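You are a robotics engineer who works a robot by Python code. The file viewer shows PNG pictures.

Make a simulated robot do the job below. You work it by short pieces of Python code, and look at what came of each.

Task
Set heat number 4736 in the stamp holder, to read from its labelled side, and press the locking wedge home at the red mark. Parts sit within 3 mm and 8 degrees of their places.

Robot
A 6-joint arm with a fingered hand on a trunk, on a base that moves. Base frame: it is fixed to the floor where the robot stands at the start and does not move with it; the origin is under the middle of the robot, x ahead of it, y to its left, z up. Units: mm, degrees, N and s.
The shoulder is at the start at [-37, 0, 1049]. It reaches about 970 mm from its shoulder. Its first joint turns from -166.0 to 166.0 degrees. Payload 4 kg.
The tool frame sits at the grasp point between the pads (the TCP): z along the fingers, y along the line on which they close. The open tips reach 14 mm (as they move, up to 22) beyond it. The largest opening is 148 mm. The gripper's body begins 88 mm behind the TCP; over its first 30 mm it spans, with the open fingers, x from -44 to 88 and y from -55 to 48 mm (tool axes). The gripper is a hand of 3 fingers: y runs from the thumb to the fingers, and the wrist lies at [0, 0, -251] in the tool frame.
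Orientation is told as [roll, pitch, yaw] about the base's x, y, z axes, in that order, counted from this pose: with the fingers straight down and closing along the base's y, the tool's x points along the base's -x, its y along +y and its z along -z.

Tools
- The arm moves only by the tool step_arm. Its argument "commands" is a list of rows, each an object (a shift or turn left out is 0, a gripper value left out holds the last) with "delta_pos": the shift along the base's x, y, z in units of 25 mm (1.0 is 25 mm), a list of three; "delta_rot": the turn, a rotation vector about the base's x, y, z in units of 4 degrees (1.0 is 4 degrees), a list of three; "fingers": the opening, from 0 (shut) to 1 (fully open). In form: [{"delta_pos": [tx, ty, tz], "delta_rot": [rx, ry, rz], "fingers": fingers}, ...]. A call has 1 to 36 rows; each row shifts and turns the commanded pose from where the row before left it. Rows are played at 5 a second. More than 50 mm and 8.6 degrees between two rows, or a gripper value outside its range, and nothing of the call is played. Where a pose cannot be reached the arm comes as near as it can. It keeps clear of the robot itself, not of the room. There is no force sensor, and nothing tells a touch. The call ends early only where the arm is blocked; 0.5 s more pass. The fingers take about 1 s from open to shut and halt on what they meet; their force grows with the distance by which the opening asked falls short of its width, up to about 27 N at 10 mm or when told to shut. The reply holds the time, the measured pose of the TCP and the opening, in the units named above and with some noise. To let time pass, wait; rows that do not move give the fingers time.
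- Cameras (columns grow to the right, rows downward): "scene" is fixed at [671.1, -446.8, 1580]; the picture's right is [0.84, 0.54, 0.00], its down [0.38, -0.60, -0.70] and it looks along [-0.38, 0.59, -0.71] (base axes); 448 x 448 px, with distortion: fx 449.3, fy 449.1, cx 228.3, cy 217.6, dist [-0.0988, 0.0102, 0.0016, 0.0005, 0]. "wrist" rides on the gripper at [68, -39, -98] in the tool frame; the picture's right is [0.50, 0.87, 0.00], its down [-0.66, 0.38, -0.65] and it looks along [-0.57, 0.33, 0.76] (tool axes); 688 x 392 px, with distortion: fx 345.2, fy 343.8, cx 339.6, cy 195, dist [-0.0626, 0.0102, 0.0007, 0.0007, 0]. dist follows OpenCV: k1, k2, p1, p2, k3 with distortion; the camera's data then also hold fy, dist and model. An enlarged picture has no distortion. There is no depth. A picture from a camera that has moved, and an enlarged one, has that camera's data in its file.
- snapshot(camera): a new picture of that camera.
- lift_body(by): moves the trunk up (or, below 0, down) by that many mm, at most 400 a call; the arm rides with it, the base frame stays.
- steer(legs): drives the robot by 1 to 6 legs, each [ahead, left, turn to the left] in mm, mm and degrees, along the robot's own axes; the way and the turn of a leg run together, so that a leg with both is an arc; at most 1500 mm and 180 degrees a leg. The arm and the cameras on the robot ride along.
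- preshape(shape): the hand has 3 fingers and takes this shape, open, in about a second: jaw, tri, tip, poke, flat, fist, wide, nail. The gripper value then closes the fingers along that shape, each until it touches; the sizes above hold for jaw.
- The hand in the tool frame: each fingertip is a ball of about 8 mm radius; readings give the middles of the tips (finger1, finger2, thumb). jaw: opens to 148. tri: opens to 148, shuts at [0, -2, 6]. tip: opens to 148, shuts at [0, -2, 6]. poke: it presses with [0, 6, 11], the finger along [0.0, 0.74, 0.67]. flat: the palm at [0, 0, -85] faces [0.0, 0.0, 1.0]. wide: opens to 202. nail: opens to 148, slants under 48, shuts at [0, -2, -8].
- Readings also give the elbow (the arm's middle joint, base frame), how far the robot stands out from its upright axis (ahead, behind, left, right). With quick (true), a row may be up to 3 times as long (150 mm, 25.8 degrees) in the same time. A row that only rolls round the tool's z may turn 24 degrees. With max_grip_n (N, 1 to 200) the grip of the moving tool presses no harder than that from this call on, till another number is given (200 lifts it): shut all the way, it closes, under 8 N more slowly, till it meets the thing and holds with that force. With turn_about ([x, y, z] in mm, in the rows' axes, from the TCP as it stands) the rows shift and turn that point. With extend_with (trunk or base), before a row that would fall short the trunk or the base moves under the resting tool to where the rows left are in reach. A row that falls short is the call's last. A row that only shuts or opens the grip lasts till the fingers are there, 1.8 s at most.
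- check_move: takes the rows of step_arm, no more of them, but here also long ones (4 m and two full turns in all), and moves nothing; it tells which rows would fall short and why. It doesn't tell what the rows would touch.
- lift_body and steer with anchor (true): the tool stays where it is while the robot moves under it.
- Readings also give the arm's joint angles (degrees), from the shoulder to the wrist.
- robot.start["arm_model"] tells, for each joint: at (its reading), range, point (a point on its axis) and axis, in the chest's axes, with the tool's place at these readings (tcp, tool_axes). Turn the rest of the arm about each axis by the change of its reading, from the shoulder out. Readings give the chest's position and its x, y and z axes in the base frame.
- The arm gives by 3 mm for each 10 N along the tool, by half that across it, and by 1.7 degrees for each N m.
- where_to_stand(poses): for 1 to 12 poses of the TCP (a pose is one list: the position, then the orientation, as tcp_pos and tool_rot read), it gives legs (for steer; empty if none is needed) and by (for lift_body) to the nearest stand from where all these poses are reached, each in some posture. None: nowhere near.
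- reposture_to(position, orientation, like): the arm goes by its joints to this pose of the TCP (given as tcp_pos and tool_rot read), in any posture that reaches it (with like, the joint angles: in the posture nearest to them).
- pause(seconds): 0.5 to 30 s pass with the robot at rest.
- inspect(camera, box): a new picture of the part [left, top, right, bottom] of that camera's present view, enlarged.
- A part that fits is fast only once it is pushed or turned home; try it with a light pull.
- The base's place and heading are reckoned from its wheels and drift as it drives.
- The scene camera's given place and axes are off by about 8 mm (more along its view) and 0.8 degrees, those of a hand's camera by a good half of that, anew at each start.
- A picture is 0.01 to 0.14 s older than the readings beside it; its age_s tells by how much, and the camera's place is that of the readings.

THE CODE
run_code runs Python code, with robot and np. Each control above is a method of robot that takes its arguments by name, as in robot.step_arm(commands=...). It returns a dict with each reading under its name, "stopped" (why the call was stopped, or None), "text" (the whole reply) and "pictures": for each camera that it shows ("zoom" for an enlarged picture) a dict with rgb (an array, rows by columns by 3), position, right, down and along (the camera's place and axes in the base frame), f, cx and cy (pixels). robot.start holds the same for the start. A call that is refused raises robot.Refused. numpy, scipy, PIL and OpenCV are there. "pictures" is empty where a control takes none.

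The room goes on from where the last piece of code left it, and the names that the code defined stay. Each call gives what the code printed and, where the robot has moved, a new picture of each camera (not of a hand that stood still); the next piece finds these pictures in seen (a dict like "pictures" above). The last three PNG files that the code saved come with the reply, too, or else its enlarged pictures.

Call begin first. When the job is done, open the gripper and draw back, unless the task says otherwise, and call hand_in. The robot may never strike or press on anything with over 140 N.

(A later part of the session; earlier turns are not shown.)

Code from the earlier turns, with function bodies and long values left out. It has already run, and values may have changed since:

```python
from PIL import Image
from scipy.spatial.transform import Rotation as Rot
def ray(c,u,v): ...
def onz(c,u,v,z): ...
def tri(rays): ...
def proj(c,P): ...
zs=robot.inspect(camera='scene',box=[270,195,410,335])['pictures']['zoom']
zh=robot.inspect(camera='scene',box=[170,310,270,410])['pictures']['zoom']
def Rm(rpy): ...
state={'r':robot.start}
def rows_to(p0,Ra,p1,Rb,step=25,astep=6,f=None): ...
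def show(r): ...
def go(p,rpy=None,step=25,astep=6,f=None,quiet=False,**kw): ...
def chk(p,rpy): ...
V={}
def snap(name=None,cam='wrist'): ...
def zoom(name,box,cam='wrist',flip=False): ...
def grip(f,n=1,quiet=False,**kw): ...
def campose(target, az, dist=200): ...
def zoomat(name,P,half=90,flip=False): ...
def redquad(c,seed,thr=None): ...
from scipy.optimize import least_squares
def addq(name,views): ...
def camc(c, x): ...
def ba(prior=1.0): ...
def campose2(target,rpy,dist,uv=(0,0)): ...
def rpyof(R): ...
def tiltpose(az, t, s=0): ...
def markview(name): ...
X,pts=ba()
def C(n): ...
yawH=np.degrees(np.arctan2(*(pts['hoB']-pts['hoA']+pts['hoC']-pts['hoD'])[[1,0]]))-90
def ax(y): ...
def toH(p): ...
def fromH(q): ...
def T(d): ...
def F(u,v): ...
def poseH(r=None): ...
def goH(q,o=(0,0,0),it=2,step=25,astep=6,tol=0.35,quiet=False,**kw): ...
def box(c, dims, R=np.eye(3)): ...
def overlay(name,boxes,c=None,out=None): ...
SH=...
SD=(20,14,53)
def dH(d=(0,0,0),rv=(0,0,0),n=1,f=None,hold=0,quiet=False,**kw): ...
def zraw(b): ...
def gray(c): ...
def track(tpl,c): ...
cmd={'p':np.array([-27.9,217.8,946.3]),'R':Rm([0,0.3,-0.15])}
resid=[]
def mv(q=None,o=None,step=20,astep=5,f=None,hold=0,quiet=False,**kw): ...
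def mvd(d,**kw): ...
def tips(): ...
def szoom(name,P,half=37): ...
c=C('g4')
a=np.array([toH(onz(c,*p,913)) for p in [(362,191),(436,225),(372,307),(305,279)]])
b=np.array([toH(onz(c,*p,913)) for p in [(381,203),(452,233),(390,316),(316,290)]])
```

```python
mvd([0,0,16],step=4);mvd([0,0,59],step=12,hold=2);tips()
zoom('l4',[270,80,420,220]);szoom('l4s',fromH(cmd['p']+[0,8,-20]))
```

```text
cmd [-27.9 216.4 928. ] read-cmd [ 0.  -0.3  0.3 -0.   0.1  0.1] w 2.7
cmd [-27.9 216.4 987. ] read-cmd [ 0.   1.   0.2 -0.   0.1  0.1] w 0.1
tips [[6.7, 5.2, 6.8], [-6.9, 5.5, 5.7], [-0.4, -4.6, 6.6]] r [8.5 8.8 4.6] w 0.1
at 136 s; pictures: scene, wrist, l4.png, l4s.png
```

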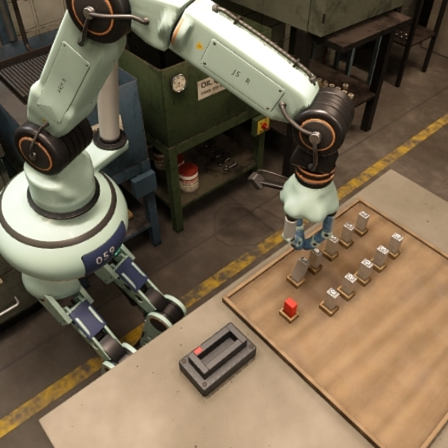

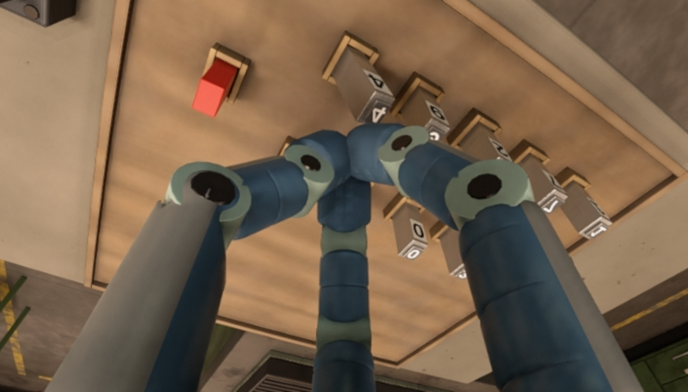

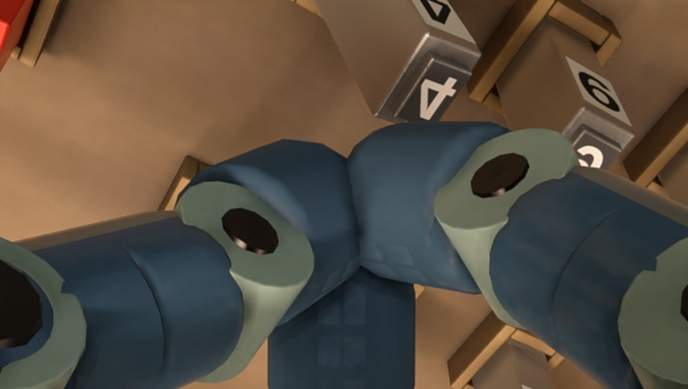

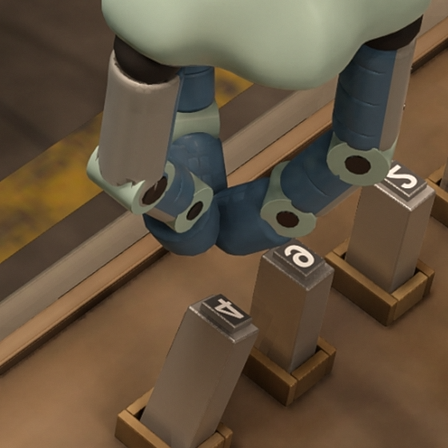

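```python
grip(0.6,n=3)
Pq=fromH(SH['4']+[0,5,28])
zoomat('t1',Pq,70);szoom('t1s',Pq)
def lookH(q,az,dist=220,t=0,uv=(0,0)):
    o=tiltpose(az,t);p=campose2(q,o,dist,uv)
    return p,o
p,o=lookH(SH['4']+[0,5,28],0,230);print(p,o)
mv(p,o,astep=7,f=1.0)
zoomat('t2',Pq,70)
```

```text
f 0.6 w 88.5 [[44.4, 25.5, 6.9], [-44.5, 25.7, 5.9], [-0.3, -52.0, 6.2]] [495.2, 74.2, 987.1]
[-100.1  229.1  963.8] [  0.   0. -30.]
cmd [-100.1  229.1  963.8] read-cmd [-0.4  1.2  1.1  0.1  0.  -0.4] w 147.8
at 139 s; pictures: scene, wrist, t1.png, t1s.png, t2.png
```

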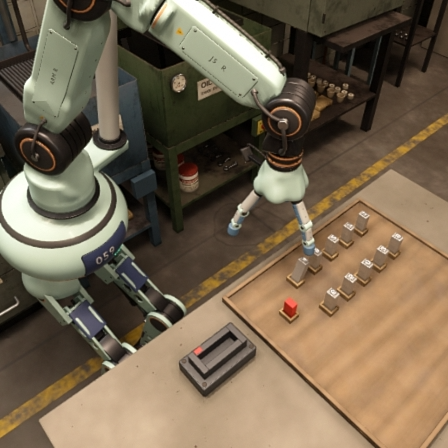

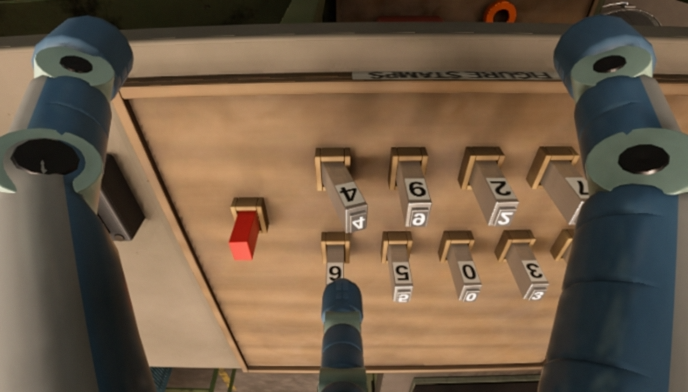

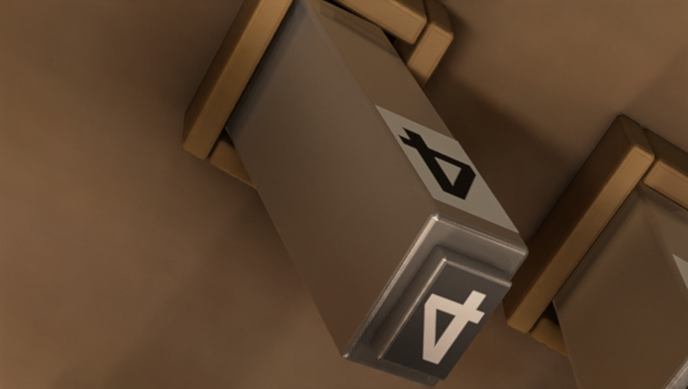

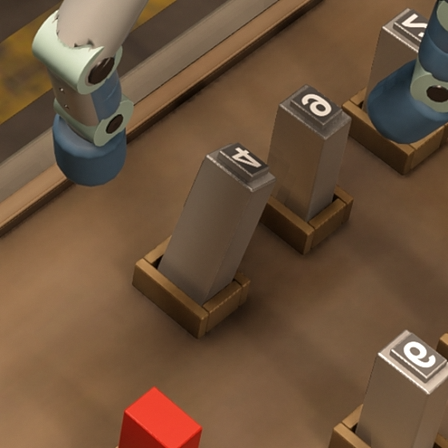

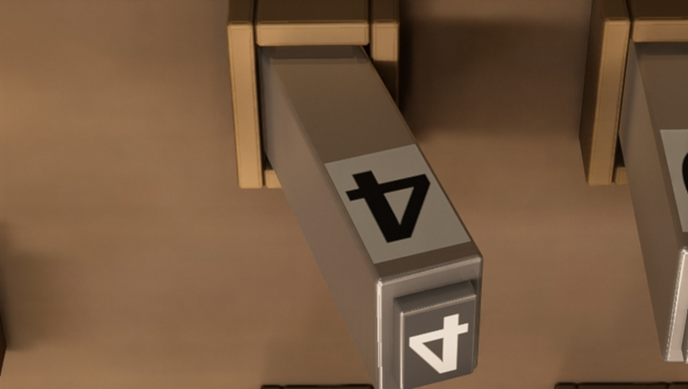

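```python
for k,d in {'A':{'t1':(436,214),'t2':(377,278)},'B':{'t1':(529,248),'t2':(483,255)},'labA':{'t1':(374,105),'t2':(324,162)},'labB':{'t1':(454,138),'t2':(414,144)}}.items():
    p,e=T(d);print(k,toH(p),e)
print(toH(onz(C('t1'),341,356,914)))
```

```text
A [-37.7 232.  918.5] [0.1 0.1]
B [-38.  244.6 914.7] [0.4 0.4]
labA [-38.1 225.3 897.1] [0.2 0.2]
labB [-38.2 236.8 893.5] [0.4 0.4]
[-16.3 233.2 914. ]
at 139 s; pictures: none, as the robot has not moved
```

```python
mv([-27.9,239,965],[0,0,0],f=0.27,hold=2)
mv([-27.9,239,930],step=10);mv([-27.9,239,913],step=5)
zoom('u0',[230,70,460,240])
grip(0.2,n=4,max_grip_n=5);grip(0.155,n=5,max_grip_n=5);tips()
zoom('u1',[230,70,460,240])
mv([-27.9,227.5,913],step=1.5,hold=2);tips()
zoom('u2',[230,70,460,240])
```

```text
cmd [-27.9 239.  965. ] read-cmd [ 0.3  0.5  0.6 -0.1  0.1 -0.3] w 44.1
cmd [-27.9 239.  930. ] read-cmd [ 1.6 -0.1 -0.4 -0.1  0.  -0.3] w 39.5
cmd [-27.9 239.  913. ] read-cmd [ 1.6 -0.6  0.5  0.   0.1 -0.1] w 39.5
f 0.2 w 28.1 [[20.4, 11.3, 5.7], [-19.7, 11.0, 5.1], [-0.1, -22.0, 5.7]] [502.6, 93.9, 913.8]
f 0.155 w 22.9 [[15.3, 8.5, 4.4], [-14.2, 7.9, 4.9], [-0.6, -18.7, 5.5]] [502.5, 93.8, 913.9]
tips [[15.3, 8.5, 4.4], [-14.2, 7.9, 4.9], [-0.6, -18.7, 5.5]] r [17.5 16.2 18.7] w 22.9
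cmd [-27.9 227.5 913. ] read-cmd [ 1.  -0.9  0.3 -0.1 -0.1 -0.4] w 22.9
tips [[15.3, 10.6, 5.7], [-16.2, 9.3, 6.4], [-0.2, -19.4, 6.0]] r [18.6 18.7 19.4] w 22.9
at 149 s; pictures: scene, wrist, u0.png, u1.png, u2.png
```

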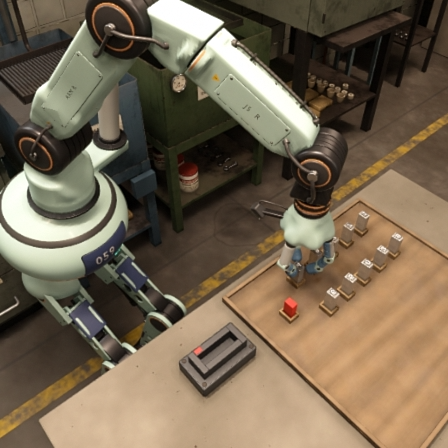

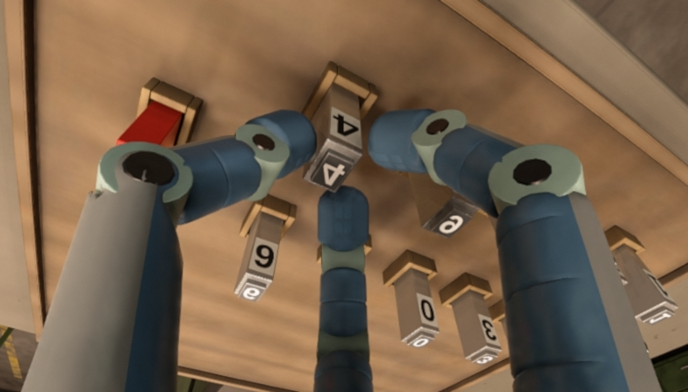

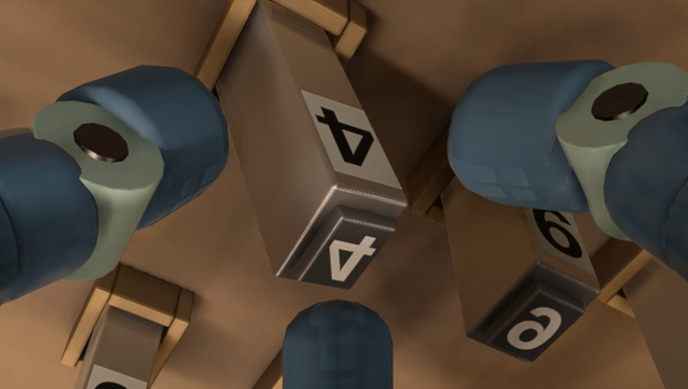

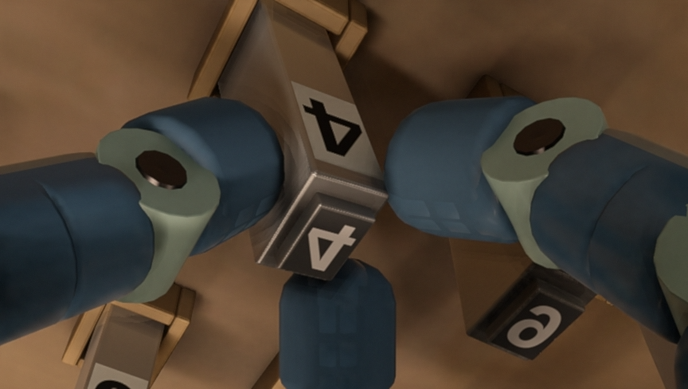

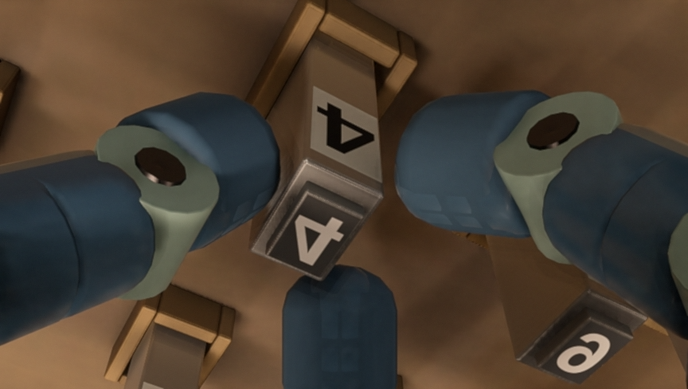

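```python
mv([-28.3,227.0,912])
BX=[250,70,440,240]
zoom('u0',BX)
grip(0.0,n=8,max_grip_n=7);tips()
zoom('u1',BX)
mvd([0,0,6],step=2,hold=5);tips()
zoom('u2',BX)
```

```text
cmd [-28.3 227.  912. ] read-cmd [ 0.5 -1.4  0.4 -0.1  0.1 -0.1] w 23.4
f 0.0 w 17.7 [[13.9, 8.5, 4.7], [-14.3, 7.1, 4.4], [0.5, -15.9, 7.1]] [498.0, 82.3, 912.3]
tips [[13.9, 8.5, 4.7], [-14.3, 7.1, 4.4], [0.5, -15.9, 7.1]] r [16.3 16.  15.9] w 17.7
cmd [-28.3 227.  918. ] read-cmd [ 1.   0.6  1.2 -0.2  0.  -0.3] w 16.5
tips [[13.9, 8.5, 4.7], [-12.5, 8.1, 6.6], [0.5, -15.9, 7.1]] r [16.3 14.9 15.9] w 16.5
at 153 s; pictures: scene, wrist, u0.png, u1.png, u2.png
```

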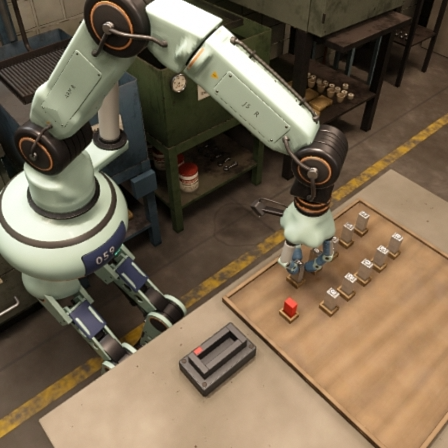

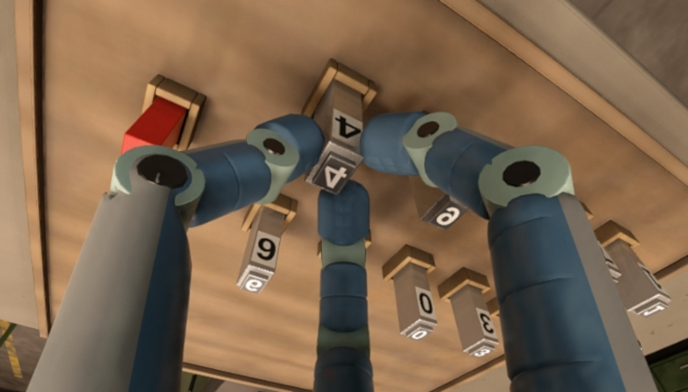

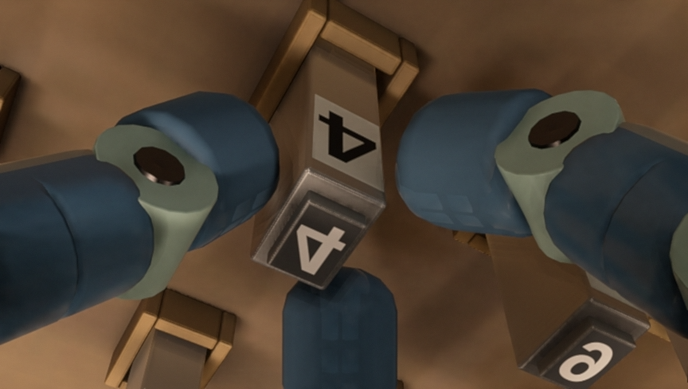

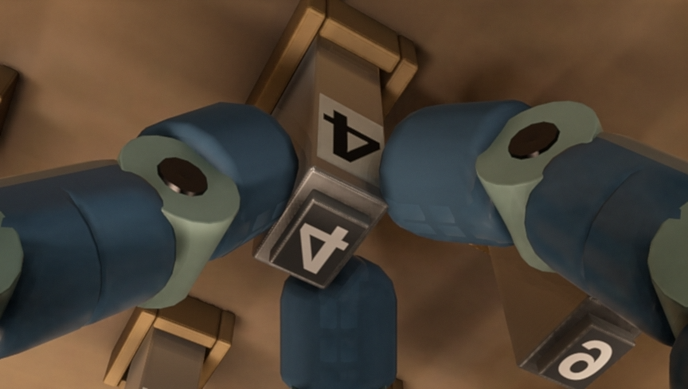

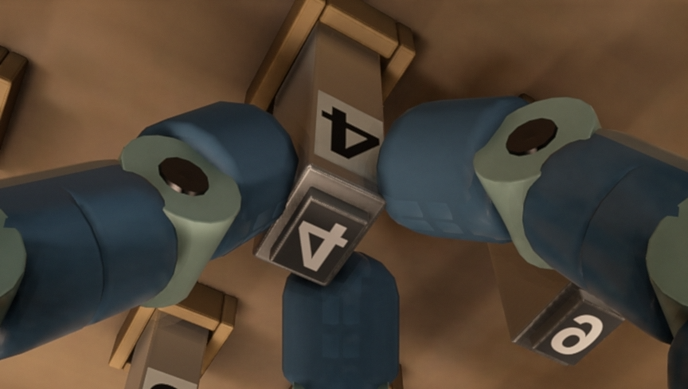

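```python
def creep(n=3,s=3,uv=(325,240),bx=None,h=35):
    bx=bx or BX
    c0=zraw(bx);tpl=gray(c0)[uv[1]-h:uv[1]+h,uv[0]-h:uv[0]+h]
    for i in range(n):
        r=robot.pause(seconds=s);state['r']=r
        print(np.round(track(tpl,zraw(bx))+h-uv,2).tolist(),r['fingertips'],r['grip_width'])
creep()
zoom('u3',BX)
```

```text
[-1.5, 0.32] [[13.9, 8.5, 4.7], [-14.0, 8.6, 4.3], [0.5, -15.9, 7.1]] 17.3
[-2.23, 1.13] [[13.9, 8.5, 4.7], [-14.3, 7.1, 4.6], [0.5, -15.9, 7.1]] 17.3
[-1.56, -0.62] [[13.6, 6.4, 6.3], [-14.3, 7.3, 6.2], [0.5, -15.9, 7.1]] 16.1
at 162 s; pictures: scene, wrist, u3.png
```

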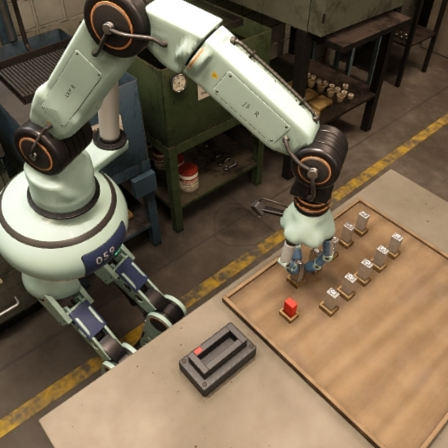

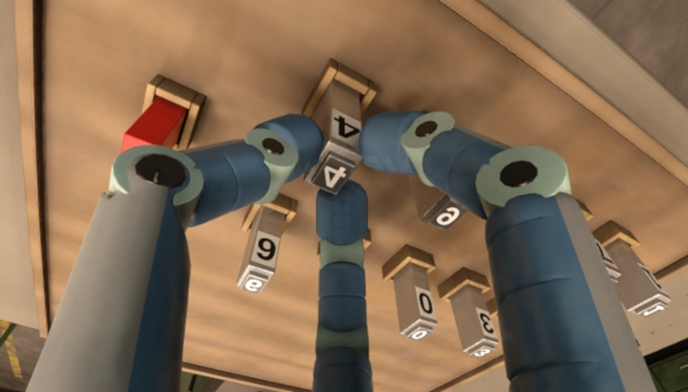

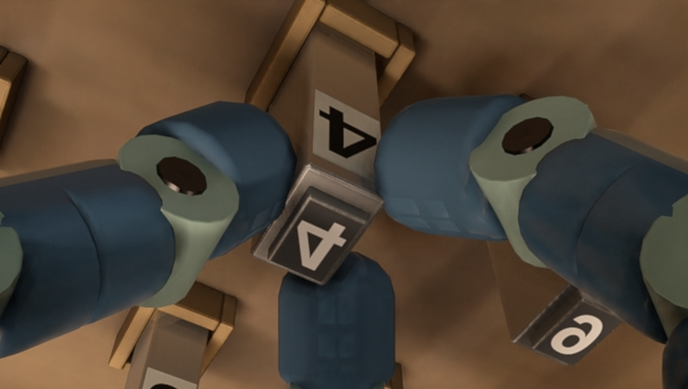

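```python
mvd([0,0,-6],step=2,hold=2)
grip(0.2,n=4);grip(0.27,n=3)
mv([-28.3,215.6,910],step=4)
zoom('u0',BX)
grip(0.2,n=4,max_grip_n=7);tips()
grip(0.06,n=10,max_grip_n=7);tips()
zoom('u1',BX);szoom('g4s',fromH(SH['4']+[0,0,40]))
```

```text
cmd [-28.3 227.  912. ] read-cmd [ 0.7 -0.5  1.2 -0.1 -0.1 -0.4] w 16.1
f 0.2 w 28.3 [[18.9, 10.9, 6.0], [-20.0, 11.2, 6.6], [-0.1, -23.1, 6.0]] [498.0, 82.8, 913.4]
f 0.27 w 38.4 [[23.4, 14.5, 5.7], [-24.5, 13.5, 6.3], [-0.2, -28.4, 5.8]] [498.0, 82.8, 913.4]
cmd [-28.3 215.6 910. ] read-cmd [-0.5  0.7  1.2 -0.2 -0.1 -0.3] w 38.4
f 0.2 w 29.5 [[20.1, 10.6, 5.9], [-19.0, 11.4, 5.7], [-0.8, -23.9, 6.1]] [494.1, 73.5, 911.0]
tips [[20.1, 10.6, 5.9], [-19.0, 11.4, 5.7], [-0.8, -23.9, 6.1]] r [22.7 22.2 23.9] w 29.5
f 0.06 w 17.7 [[14.6, 6.2, 5.5], [-16.3, 6.2, 6.6], [-0.1, -11.1, 3.1]] [494.2, 73.6, 910.8]
tips [[14.6, 6.2, 5.5], [-16.3, 6.2, 6.6], [-0.1, -11.1, 3.1]] r [15.9 17.4 11.1] w 17.7
at 171 s; pictures: scene, wrist, u0.png, u1.png, g4s.png
```

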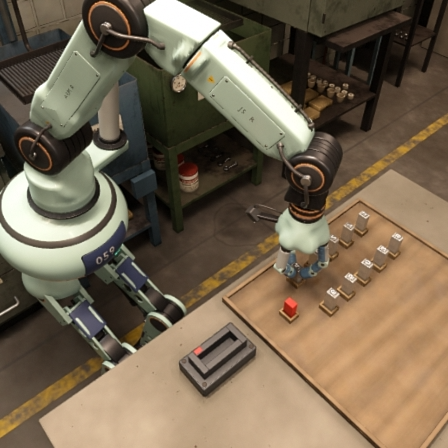

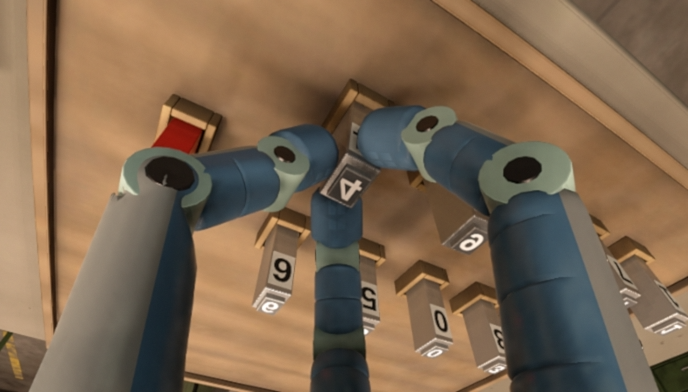

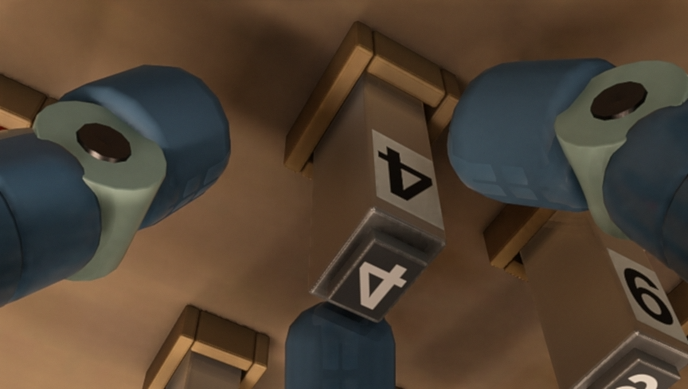

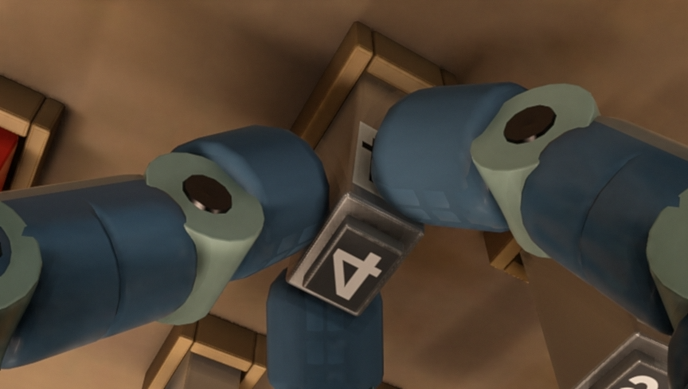

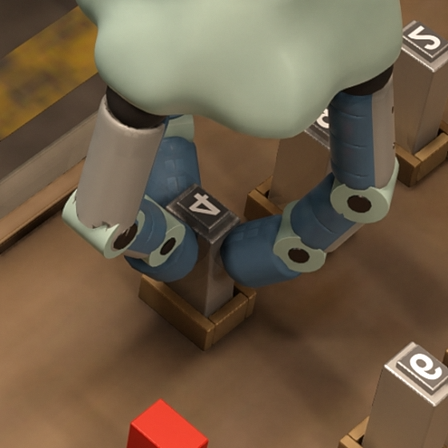

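```python
mvd([0,3,0],step=1.5,hold=2);tips()
zoom('u1',BX)
mvd([0,0,6],step=2,hold=3);tips()
zoom('u2',BX)
creep(uv=(355,265))
zoom('u3',BX)
```

```text
cmd [-28.3 218.6 910. ] read-cmd [ 0.6 -1.1 -1.1 -0.1 -0.1 -0.2] w 17.8
tips [[14.6, 6.2, 5.5], [-16.3, 6.2, 6.6], [-0.1, -11.1, 3.1]] r [15.9 17.4 11.1] w 17.8
cmd [-28.3 218.6 916. ] read-cmd [-0.1  0.9 -0.8 -0.1 -0.1 -0.2] w 17.8
tips [[14.6, 6.2, 5.5], [-16.0, 6.2, 5.2], [-0.1, -11.1, 3.1]] r [15.9 17.2 11.1] w 17.8
[1.42, 2.23] [[14.6, 6.2, 5.5], [-16.7, 6.6, 4.8], [-0.1, -11.1, 3.1]] 17.9
[2.17, 4.37] [[14.6, 6.2, 5.5], [-15.9, 6.9, 5.8], [0.2, -9.8, 3.0]] 18.0
[1.76, 2.82] [[14.6, 6.2, 5.5], [-15.9, 6.9, 5.8], [0.0, -11.9, 2.6]] 18.0
at 183 s; pictures: scene, wrist, u1.png, u2.png, u3.png
```

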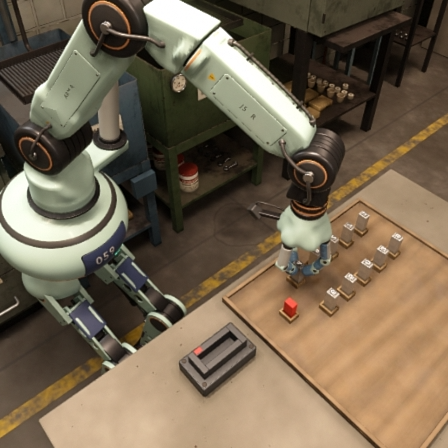

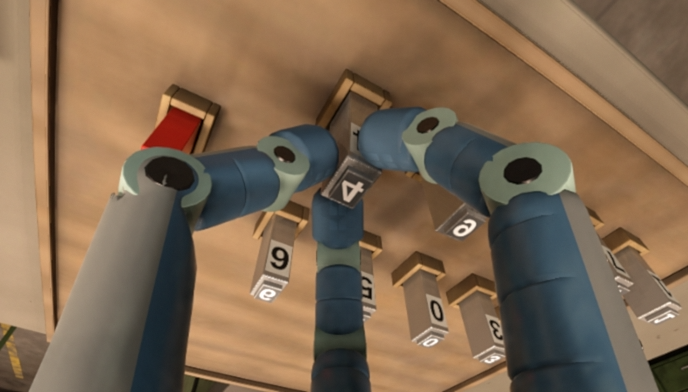

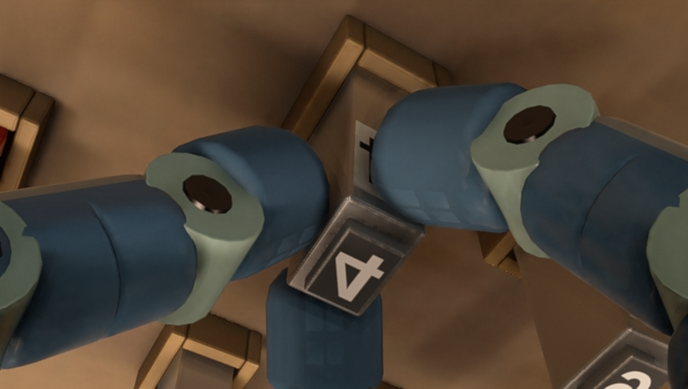

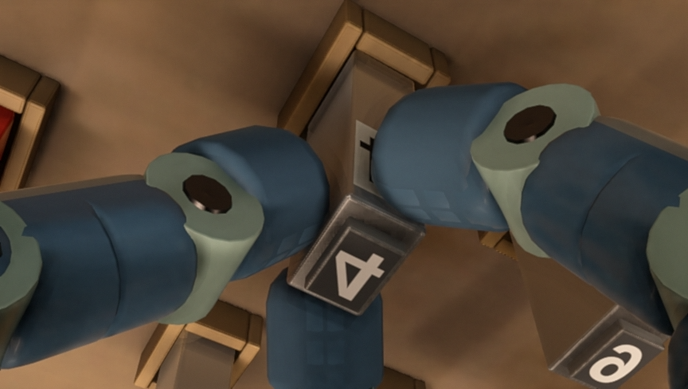

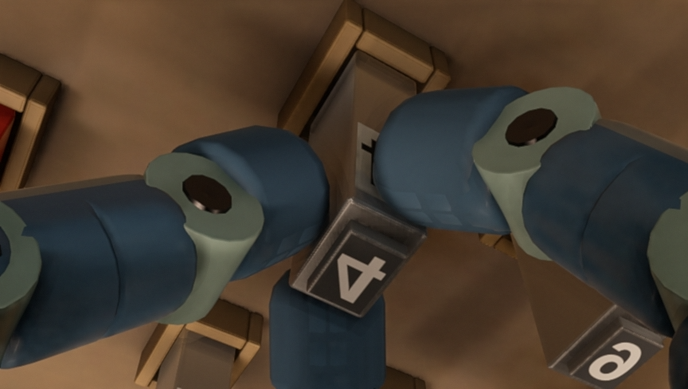

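```python
mvd([0,0,8],step=2,hold=2);tips()
if state['r']['grip_width']>15:
    mvd([0,0,30],step=5,hold=3);tips()
zoom('l4',[270,70,420,220]);szoom('l4s',fromH(cmd['p']+[0,6,-25]))
```

```text
cmd [-28.3 218.6 924. ] read-cmd [ 1.5  0.1  0.9 -0.1 -0.1 -0.3] w 18.0
tips [[14.6, 6.2, 5.5], [-15.9, 6.9, 5.8], [0.0, -11.9, 2.6]] r [15.9 17.3 11.9] w 18.0
cmd [-28.3 218.6 954. ] read-cmd [ 0.2 -0.3 -0.4 -0.1  0.  -0.3] w 18.0
tips [[14.6, 6.2, 5.5], [-15.9, 6.9, 5.8], [0.0, -11.9, 2.6]] r [15.9 17.3 11.9] w 18.0
at 186 s; pictures: scene, wrist, l4.png, l4s.png
```

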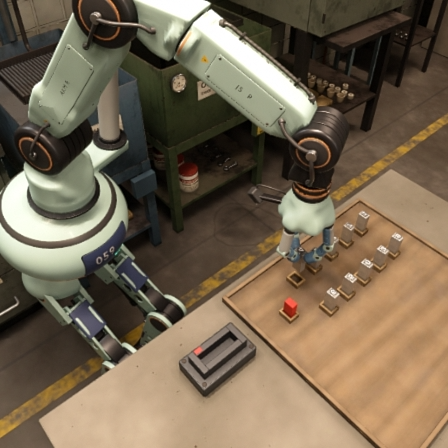

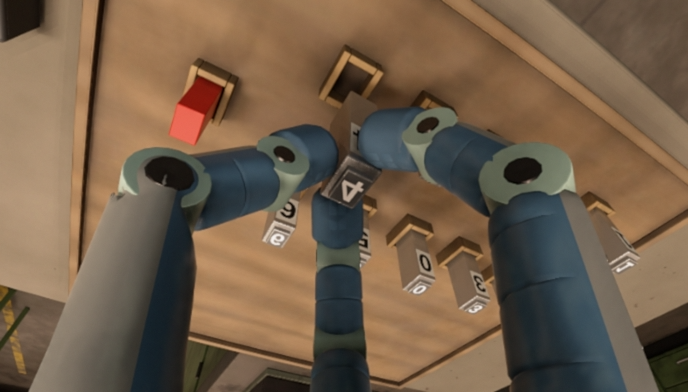

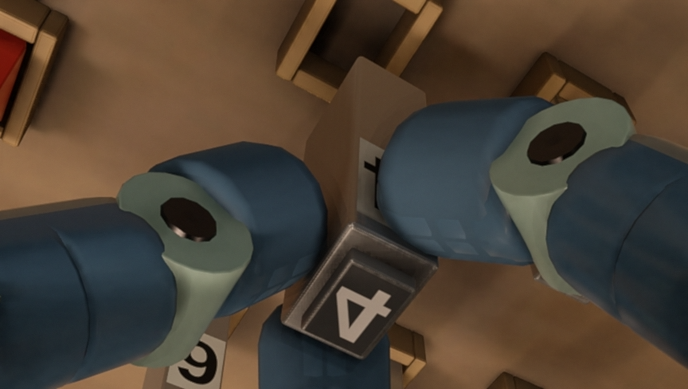

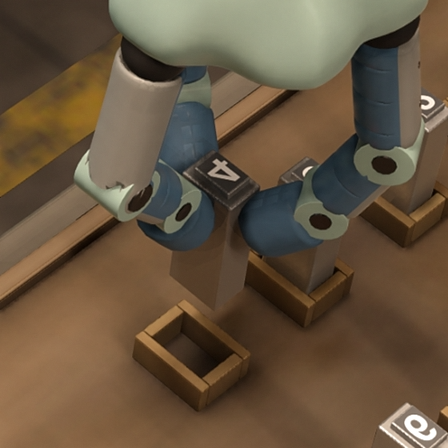

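```python
ph=np.radians(49.1)
MT={'position':np.array([68,-39.2,-98.]),'right':np.array([.5,.8660,0]),'down':np.array([-.866*np.sin(ph),.5*np.sin(ph),-np.cos(ph)]),'along':np.array([-.866*np.cos(ph),.5*np.cos(ph),np.sin(ph)])}
def camH(c,p=None,R=None):
    # camera in H frame from commanded pose
    p=cmd['p'] if p is None else p;R=cmd['R'] if R is None else R
    d=dict(c);d['position']=p+R@MT['position']
    for k in('right','down','along'):d[k]=R@MT[k]
    return camc(d,X)
def corners(dims):
    a,b,h=dims
    base={'A':(-1,-1),'B':(-1,1),'C':(1,1),'D':(1,-1)}
    out={}
    for k,(x,y) in base.items():
        out[k]=np.array([x*a/2,y*b/2,h]);out[k.lower()]=np.array([x*a/2,y*b/2,0.])
    return out
def fitbox(views,dims,p0,zsig=1.0,rsig=5,verbose=True):
    K=corners(dims)
    def res(x):
        R=Rot.from_rotvec(x[3:],degrees=True).as_matrix();out=[[(x[2]-p0[2])/zsig],x[3:]/rsig]
        for c,d in views:
            for k,uv in d.items(): out.append((proj(c,R@K[k]+x[:3])[0]-uv)/1.5)
        return np.concatenate(out)
    s=least_squares(res,np.r_[p0,0,0,0]);x=s.x
    if verbose: print('foot',np.round(x[:3],2).tolist(),'rot',np.round(x[3:],2).tolist(),'sd',np.round(np.sqrt(np.diag(np.linalg.inv(s.jac.T@s.jac))),2).tolist(),'res',np.round(s.fun[4:]*1.5,1).tolist())
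    return x
pc={'A':(353,224),'B':(438,264),'C':(361,360),'D':(281,322),'a':(360,56),'b':(427,93),'d':(306,141)}
for dims in [(20,14,53),(19.6,13.5,53),(19.4,13.4,52)]:
    x=fitbox([(camH(V['l4']),pc)],dims,cmd['p']+[0,6,-50],zsig=2);print(x[:3]-cmd['p'])
print(np.mean(resid[-20:],0))
```

```text
foot [-27.86, 225.6, 902.4] rot [2.58, 0.48, -0.28] sd [0.35, 0.25, 0.69, 0.24, 0.27, 0.46] res [-2.0, -1.6, 1.3, 3.6, 2.2, -1.0, -0.6, -1.2, 0.2, -0.7, -0.9, 0.4, -0.1, 0.6]
[  0.4   7.  -51.6]
foot [-28.76, 224.97, 904.36] rot [2.83, -0.0, -0.35] sd [0.34, 0.25, 0.68, 0.23, 0.27, 0.46] res [-1.3, -1.7, 0.6, 3.1, 1.3, -0.7, -0.1, -0.7, 0.7, -0.5, -1.9, -0.1, 0.7, 0.6]
[ -0.5   6.4 -49.6]
foot [-29.52, 224.47, 906.09] rot [2.68, 0.25, -0.33] sd [0.34, 0.25, 0.68, 0.24, 0.27, 0.46] res [-1.4, -1.5, 0.6, 3.3, 1.5, -1.2, 0.0, -1.0, 0.6, -0.4, -1.8, 0.0, 0.5, 0.6]
[ -1.2   5.9 -47.9]
[ 0.5 -0.   0.4 -0.1  0.  -0.2]
at 186 s; pictures: none, as the robot has not moved
```

```python
mvd([0,0,28],step=7)
mv([0,20,982],[-2.5,0,0],step=12);tips()
mv([0,20,964],step=5,hold=3)
HB=[box_ for box_ in []]
zoom('p',[230,20,460,220]);szoom('ps',fromH([0,20,920]),40)
```

```text
cmd [-28.3 218.6 982. ] read-cmd [ 0.9 -0.4 -0.6 -0.1 -0.1 -0.3] w 18.0
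cmd [  0.  20. 982.] read-cmd [-0.2 -1.   0.7  0.1  0.3 -0.1] w 18.0
tips [[14.6, 6.2, 5.5], [-16.1, 5.7, 5.2], [0.0, -11.9, 2.6]] r [15.9 17.1 11.9] w 18.0
cmd [  0.  20. 964.] read-cmd [ 0.9 -1.2  0.1  0.1  0.3 -0.1] w 17.9
at 192 s; pictures: scene, wrist, p.png, ps.png
```

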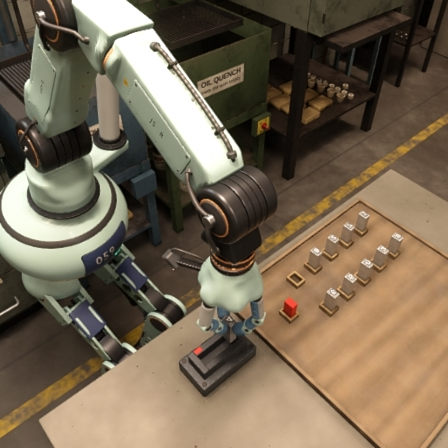

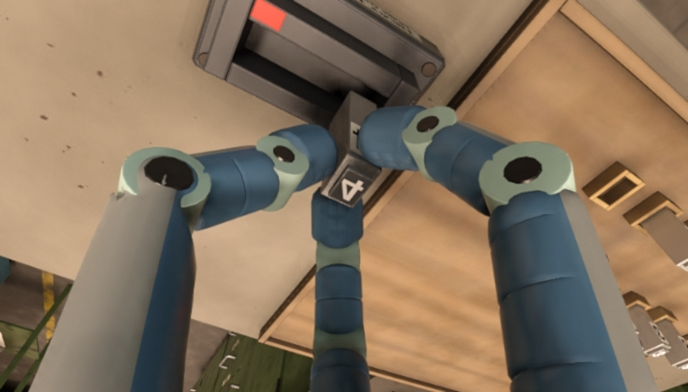

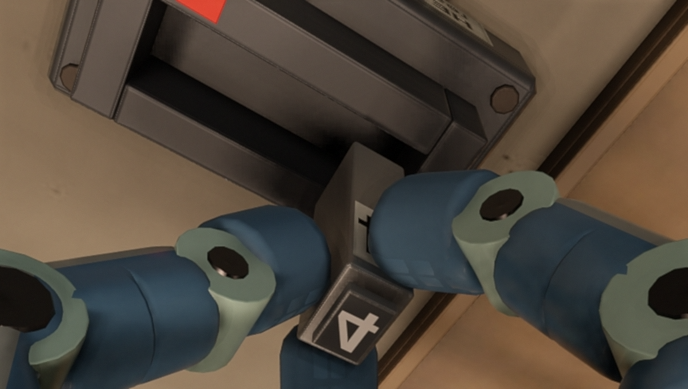

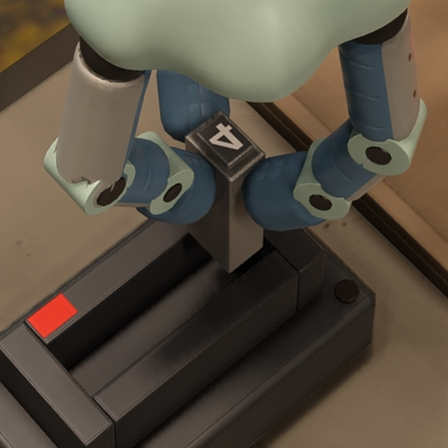

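```python
RH=np.array([[-20.8,-35.6,905.3],[-20.8,-22.4,905.3],[-12.7,-22.4,905.3],[-12.7,-35.6,905.3]])
def toHcam(c):
    d=dict(c);d['position']=toH(c['position'])
    for k in('right','down','along'):d[k]=ax(yawH)@np.array(c[k])
    return d
V['zh']=zh;V['zs']=zs
q=redquad(zh,(128,179));print(q)
pr=proj(toHcam(zh),RH);pr=pr-pr.mean(0)+q.mean(0)
so=[('zh',P,q[np.argmin(np.linalg.norm(q-p,axis=1))],2) for P,p in zip(RH,pr)]
so+=[('zh',[-27.1,-52.7,881.5],(66,227),1),('zh',[27.1,-52.7,881.5],(155,330),1),('zh',[27.1,52.7,881.5],(360,160),1),('zh',[-21.4,-47.3,904.5],(85,203),1),('zh',[21.4,-47.3,904.5],(155,280),1),('zh',[21.4,47.3,904.5],(343,128),1)]
so+=[('zs',[-27.9,224.4,916],(89,219),.5),('zs',[57.1,224.3,916],(198,305),.5),('zs',[-27.9,380.4,916],(247,99),.3),('zs',[57.1,380.4,916],(356,171),.3),('zs',[17.5,156.3,902.4],(65,340),.5)]
def res(x): return np.concatenate([x[:3]/0.8,x[3:]/8]+[(proj(camc(toHcam(V[n]),x),P)[0]-uv)*w for n,P,uv,w in so])
s=least_squares(res,np.zeros(6));XS=s.x;print(XS,s.fun[6:].reshape(-1,2))
def CS(n): return camc(toHcam(V[n]),XS)
def boxH(c,dims,R=np.eye(3)):
    a,b,h=dims;return np.array([[x*a/2,y*b/2,z*h] for z in(0,1) for x,y in((-1,-1),(-1,1),(1,1),(1,-1))])@R.T+c
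def rectH(a,b,z,c=(0,0)): return boxH([c[0],c[1],z],(a,b,0))
HM=[rectH(21,72.5,904.8),rectH(42.8,94.6,904.6),rectH(8.1,13.2,905.3,(-16.75,-29))]
overlay('ps',HM,c=CS('ps'));overlay('p',HM,c=camH(V['p']))
```

```text
[[134.9 161. ]
 [107.7 181.9]
 [121.2 197.2]
 [148.4 175.9]]
[-0.   0.   0.2  5.3 -3.5 -6.8] [[ 0.6  0.1]
 [ 0.6  0.1]
 [ 0.2 -0.5]
 [-0.  -0.7]
 [ 0.6  0.8]
 [-0.2  0.6]
 [ 1.5  0.1]
 [-2.3 -2.3]
 [-1.1  2.2]
 [ 0.4  0.8]
 [-1.  -0.2]
 [-1.5 -0. ]
 [-0.1 -0.4]
 [-0.5 -0.1]
 [-1.3  0. ]]
at 192 s; pictures: ps_o.png, p_o.png
```

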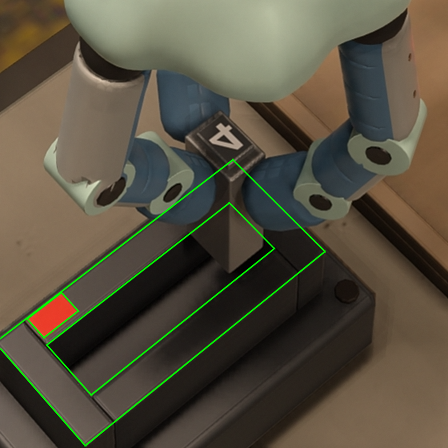

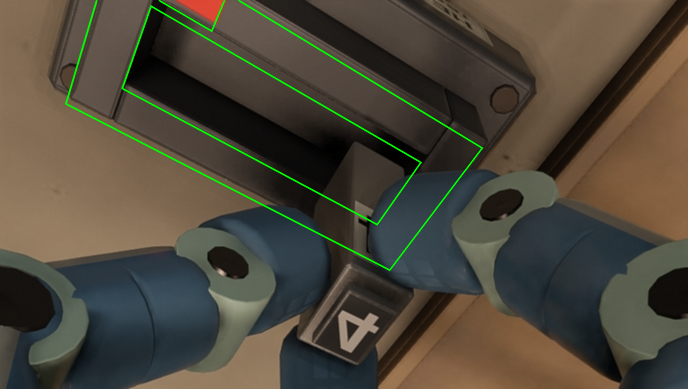

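```python
def bright(name,g=0.6,scale=1):
    im=(255*(V[name]['rgb']/255.)**g).astype(np.uint8)
    Image.fromarray(im).save(name+'.png')
def markq(c,cam):
    u,v=proj(cam,RH.mean(0))[0]
    q=redquad(c,(int(u),int(v)));pr=proj(cam,RH);pr=pr-pr.mean(0)+q.mean(0)
    return np.array([q[np.argmin(np.linalg.norm(q-p,axis=1))] for p in pr])
def regw(pairs):
    # pairs: (name,P,uv) -> true offset of the hand from cmd (x,y,z)
    def res(x): return np.concatenate([x/[2,2,0.7]]+[(proj(camH(V[n],cmd['p']+x),P)[0]-uv)/1.5 for n,P,uv in pairs])
    s=least_squares(res,np.zeros(3));print('hand offset',np.round(s.x,2).tolist(),'res',np.round(s.fun[3:]*1.5,1).tolist());return s.x
def markpairs(name='mk'):
    c=snap('full');u,v=proj(camH(c),RH.mean(0))[0]
    u=np.clip(u,58,630);v=np.clip(v,33,359)
    z=robot.inspect(camera='wrist',box=[int(u-58),int(v-33),int(u+58),int(v+33)])['pictures']['zoom'];V[name]=z
    q=markq(z,camH(z));return [(name,P,uv) for P,uv in zip(RH,q)]
mp=markpairs();print([p[2] for p in mp])
off=regw(mp);off=regw(mp+[('p',[-27.1,52.7,881.5],(504,99))])
zoom('p2',[270,70,420,220]);bright('p2');bright('ps')
```

```text
[array([303.3,  -9. ]), array([466. ,  88.7]), array([424.3, 189.2]), array([266. ,  96.5])]
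hand offset [1.74, -0.41, 0.39] res [-0.4, -0.6, 0.4, 1.3, 0.5, 0.3, -0.5, -0.8]
hand offset [1.7, -0.39, 0.54] res [-0.4, -0.6, 0.3, 1.2, 0.4, 0.1, -0.4, -0.9, 0.3, 0.9]
at 192 s; pictures: p2.png, ps.png
```

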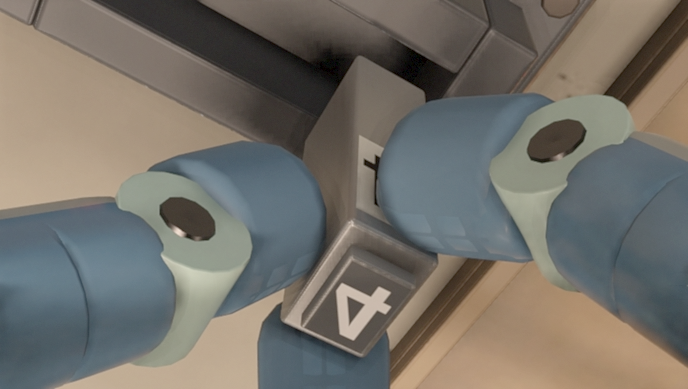

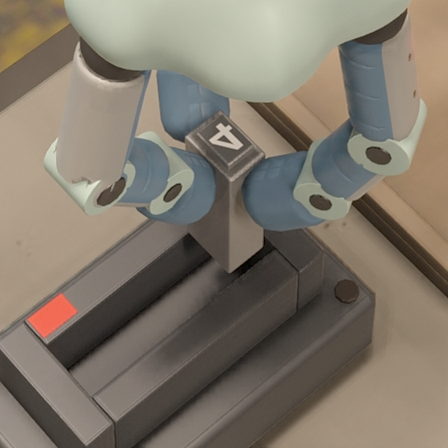

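```python
SD=(19.7,13.6,53)
pc={'A':(352,220),'B':(437,260),'C':(360,357),'D':(280,319),'a':(358,54),'b':(426,92),'d':(305,139)}
sc={'A':(185,141),'D':(231,180),'C':(265,154),'B':(219,113),'d':(229,273),'c':(263,247),'a':(189,229)}
x=fitbox([(camH(V['p2'],cmd['p']+off),pc)],SD,cmd['p']+[0,4,-50],zsig=2)
x=fitbox([(CS('ps'),sc)],SD,cmd['p']+[0,4,-50],zsig=2)
x=fitbox([(camH(V['p2'],cmd['p']+off),pc),(CS('ps'),sc)],SD,cmd['p']+[0,4,-50],zsig=2)
Bx=boxH(x[:3],SD,Rot.from_rotvec(x[3:],degrees=True).as_matrix())
overlay('ps',[Bx],c=CS('ps'));overlay('p2',[Bx,HM[0]],c=camH(V['p2'],cmd['p']+off))
```

```text
foot [1.39, 23.62, 913.99] rot [0.3, -0.16, -0.35] sd [0.34, 0.23, 0.69, 0.23, 0.27, 0.46] res [-1.4, -1.7, 0.8, 3.4, 1.5, -0.8, -0.3, -1.0, 1.3, -0.3, -2.1, -0.7, 0.2, 1.1]
foot [1.49, 24.2, 912.8] rot [0.73, 0.66, 1.24] sd [0.88, 0.78, 1.94, 0.4, 0.41, 0.88] res [-0.4, -2.6, -0.4, 3.1, 0.3, 0.7, 0.3, -2.2, 1.6, 0.7, 0.6, -1.0, -2.0, 1.1]
foot [1.79, 23.97, 912.94] rot [0.31, 0.17, 0.04] sd [0.15, 0.15, 0.19, 0.19, 0.2, 0.41] res [-2.3, -0.8, -0.6, 3.3, 1.7, -1.9, 0.5, -1.2, 1.5, 0.3, -2.0, -0.8, 1.4, 1.2, -0.1, -4.1, -1.3, 2.0, 0.1, 0.4, 1.1, -2.9, 0.9, 1.5, 0.5, 0.6, -1.7, 1.4]
at 192 s; pictures: ps_o.png, p2_o.png
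```

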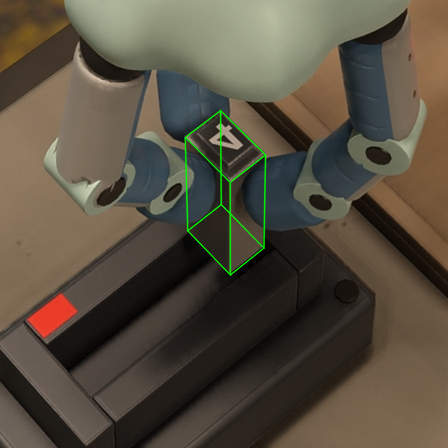

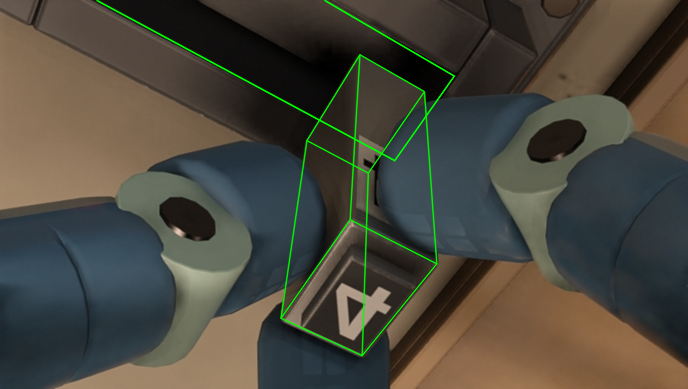

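```python
mvd([-1.5,3.3,-5],step=3,hold=3)
zoom('p2',[270,70,420,220]);bright('p2');szoom('ps',fromH([0,20,920]),40);bright('ps')
exp=boxH([0.2,27.3,908],SD)
overlay('ps',[exp],c=CS('ps'))
```

```text
cmd [ -1.5  23.3 959. ] read-cmd [-0.7 -1.9  0.   0.1  0.3 -0.1] w 18.0
at 194 s; pictures: scene, wrist, p2.png, ps.png, ps_o.png
```

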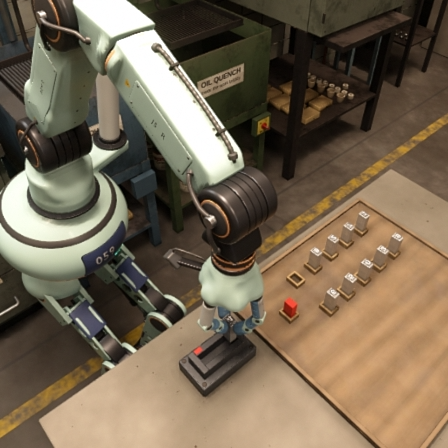

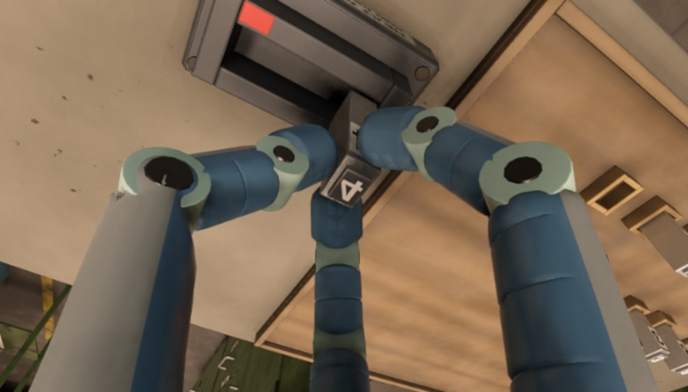

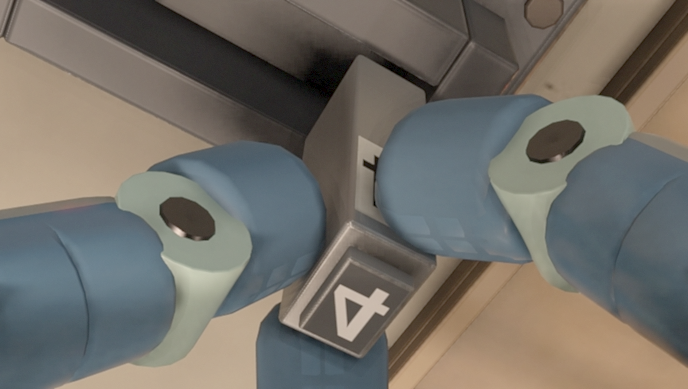

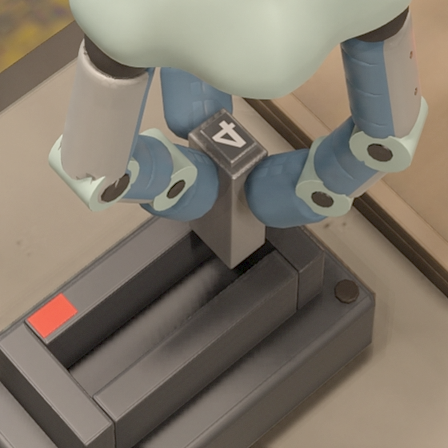

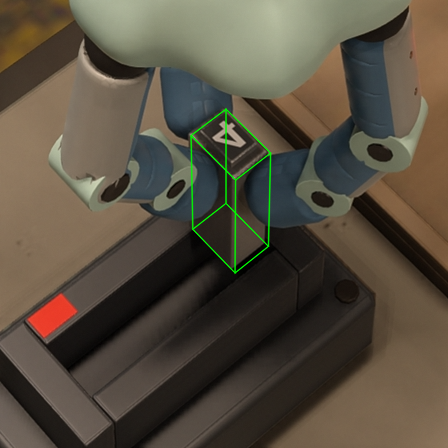

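```python
off=regw(markpairs())
pc={'A':(350,221),'B':(436,261),'C':(359,358),'D':(279,320),'a':(359,54),'b':(426,92),'d':(305,139)}
sc={'A':(187,136),'D':(233,176),'C':(267,150),'B':(222,109),'d':(232,269),'c':(266,243),'a':(191,226)}
x=fitbox([(camH(V['p2'],cmd['p']+off),pc),(CS('ps'),sc)],SD,cmd['p']+[0,4,-51],zsig=2)
```

```text
hand offset [0.93, -0.46, 0.45] res [-0.6, -0.6, 0.6, 1.3, 0.5, 0.3, -0.6, -0.9]
foot [-0.72, 27.1, 908.52] rot [0.48, 0.19, 0.1] sd [0.15, 0.15, 0.2, 0.18, 0.2, 0.4] res [-1.4, -1.1, -0.1, 3.3, 2.0, -1.4, 0.3, -1.1, 0.6, 0.3, -1.6, -0.6, 1.4, 1.6, 0.2, -2.3, -1.2, 2.4, -0.2, 1.0, 0.1, -1.9, 0.2, 1.0, -0.5, 0.3, -1.2, 0.3]
at 194 s; pictures: 304_zoom.png
```

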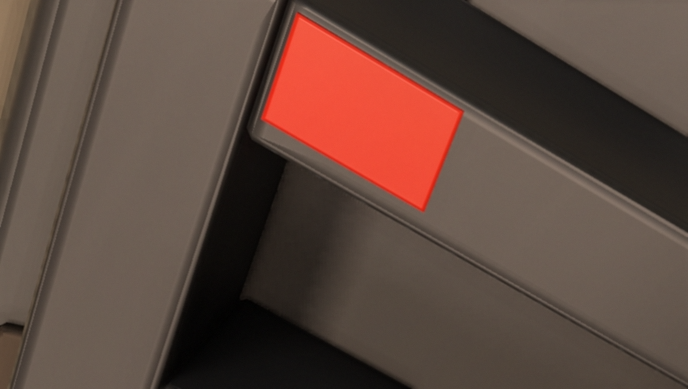

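```python
HBX=[270,70,420,220]
ref={}
def setref(uv=(360,295),h=40):
    c=zraw(HBX);ref['tpl']=gray(c)[uv[1]-h:uv[1]+h,uv[0]-h:uv[0]+h];ref['uv']=np.array(uv)-h
def inhand(): return track(ref['tpl'],zraw(HBX))-ref['uv']
def descend(total,step=2,lim=9):
    n=int(round(total/step))
    for i in range(n):
        mvd([0,0,-total/n],quiet=True,hold=1);s=inhand();print(np.round(cmd['p'],1),np.round(resid[-1][:3],1),'shift',np.round(s,1),state['r']['grip_width'])
        if np.linalg.norm(s)>lim: print('moved in hand');return False
    return True
setref()
mvd([0.9,0,-1.5],hold=2);off=regw(markpairs());print('foot',cmd['p']+off+[-0.15,4.26,-51])
descend(8)
zoom('p2',HBX);bright('p2');szoom('ps',fromH([0,20,920]),40);bright('ps')
```

```text
cmd [ -0.6  23.3 957.5] read-cmd [ 0.6  0.2 -0.1  0.1  0.3 -0.1] w 18.0
hand offset [1.55, -0.39, 0.51] res [-0.7, -0.6, 0.7, 1.2, 0.6, 0.4, -0.6, -0.9]
foot [  0.8  27.2 907. ]
[ -0.6  23.3 955.5] [ 0.8 -1.2 -0.3] shift [ 0. -0.] 18.0
[ -0.6  23.3 953.5] [1.3 0.1 0. ] shift [-0.1  0.2] 18.0
[ -0.6  23.3 951.5] [ 0.9 -0.1 -0.8] shift [-0.2  0.3] 18.0
[ -0.6  23.3 949.5] [-0.  -0.  -0.1] shift [0. 0.] 18.0
at 197 s; pictures: scene, wrist, p2.png, ps.png
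```

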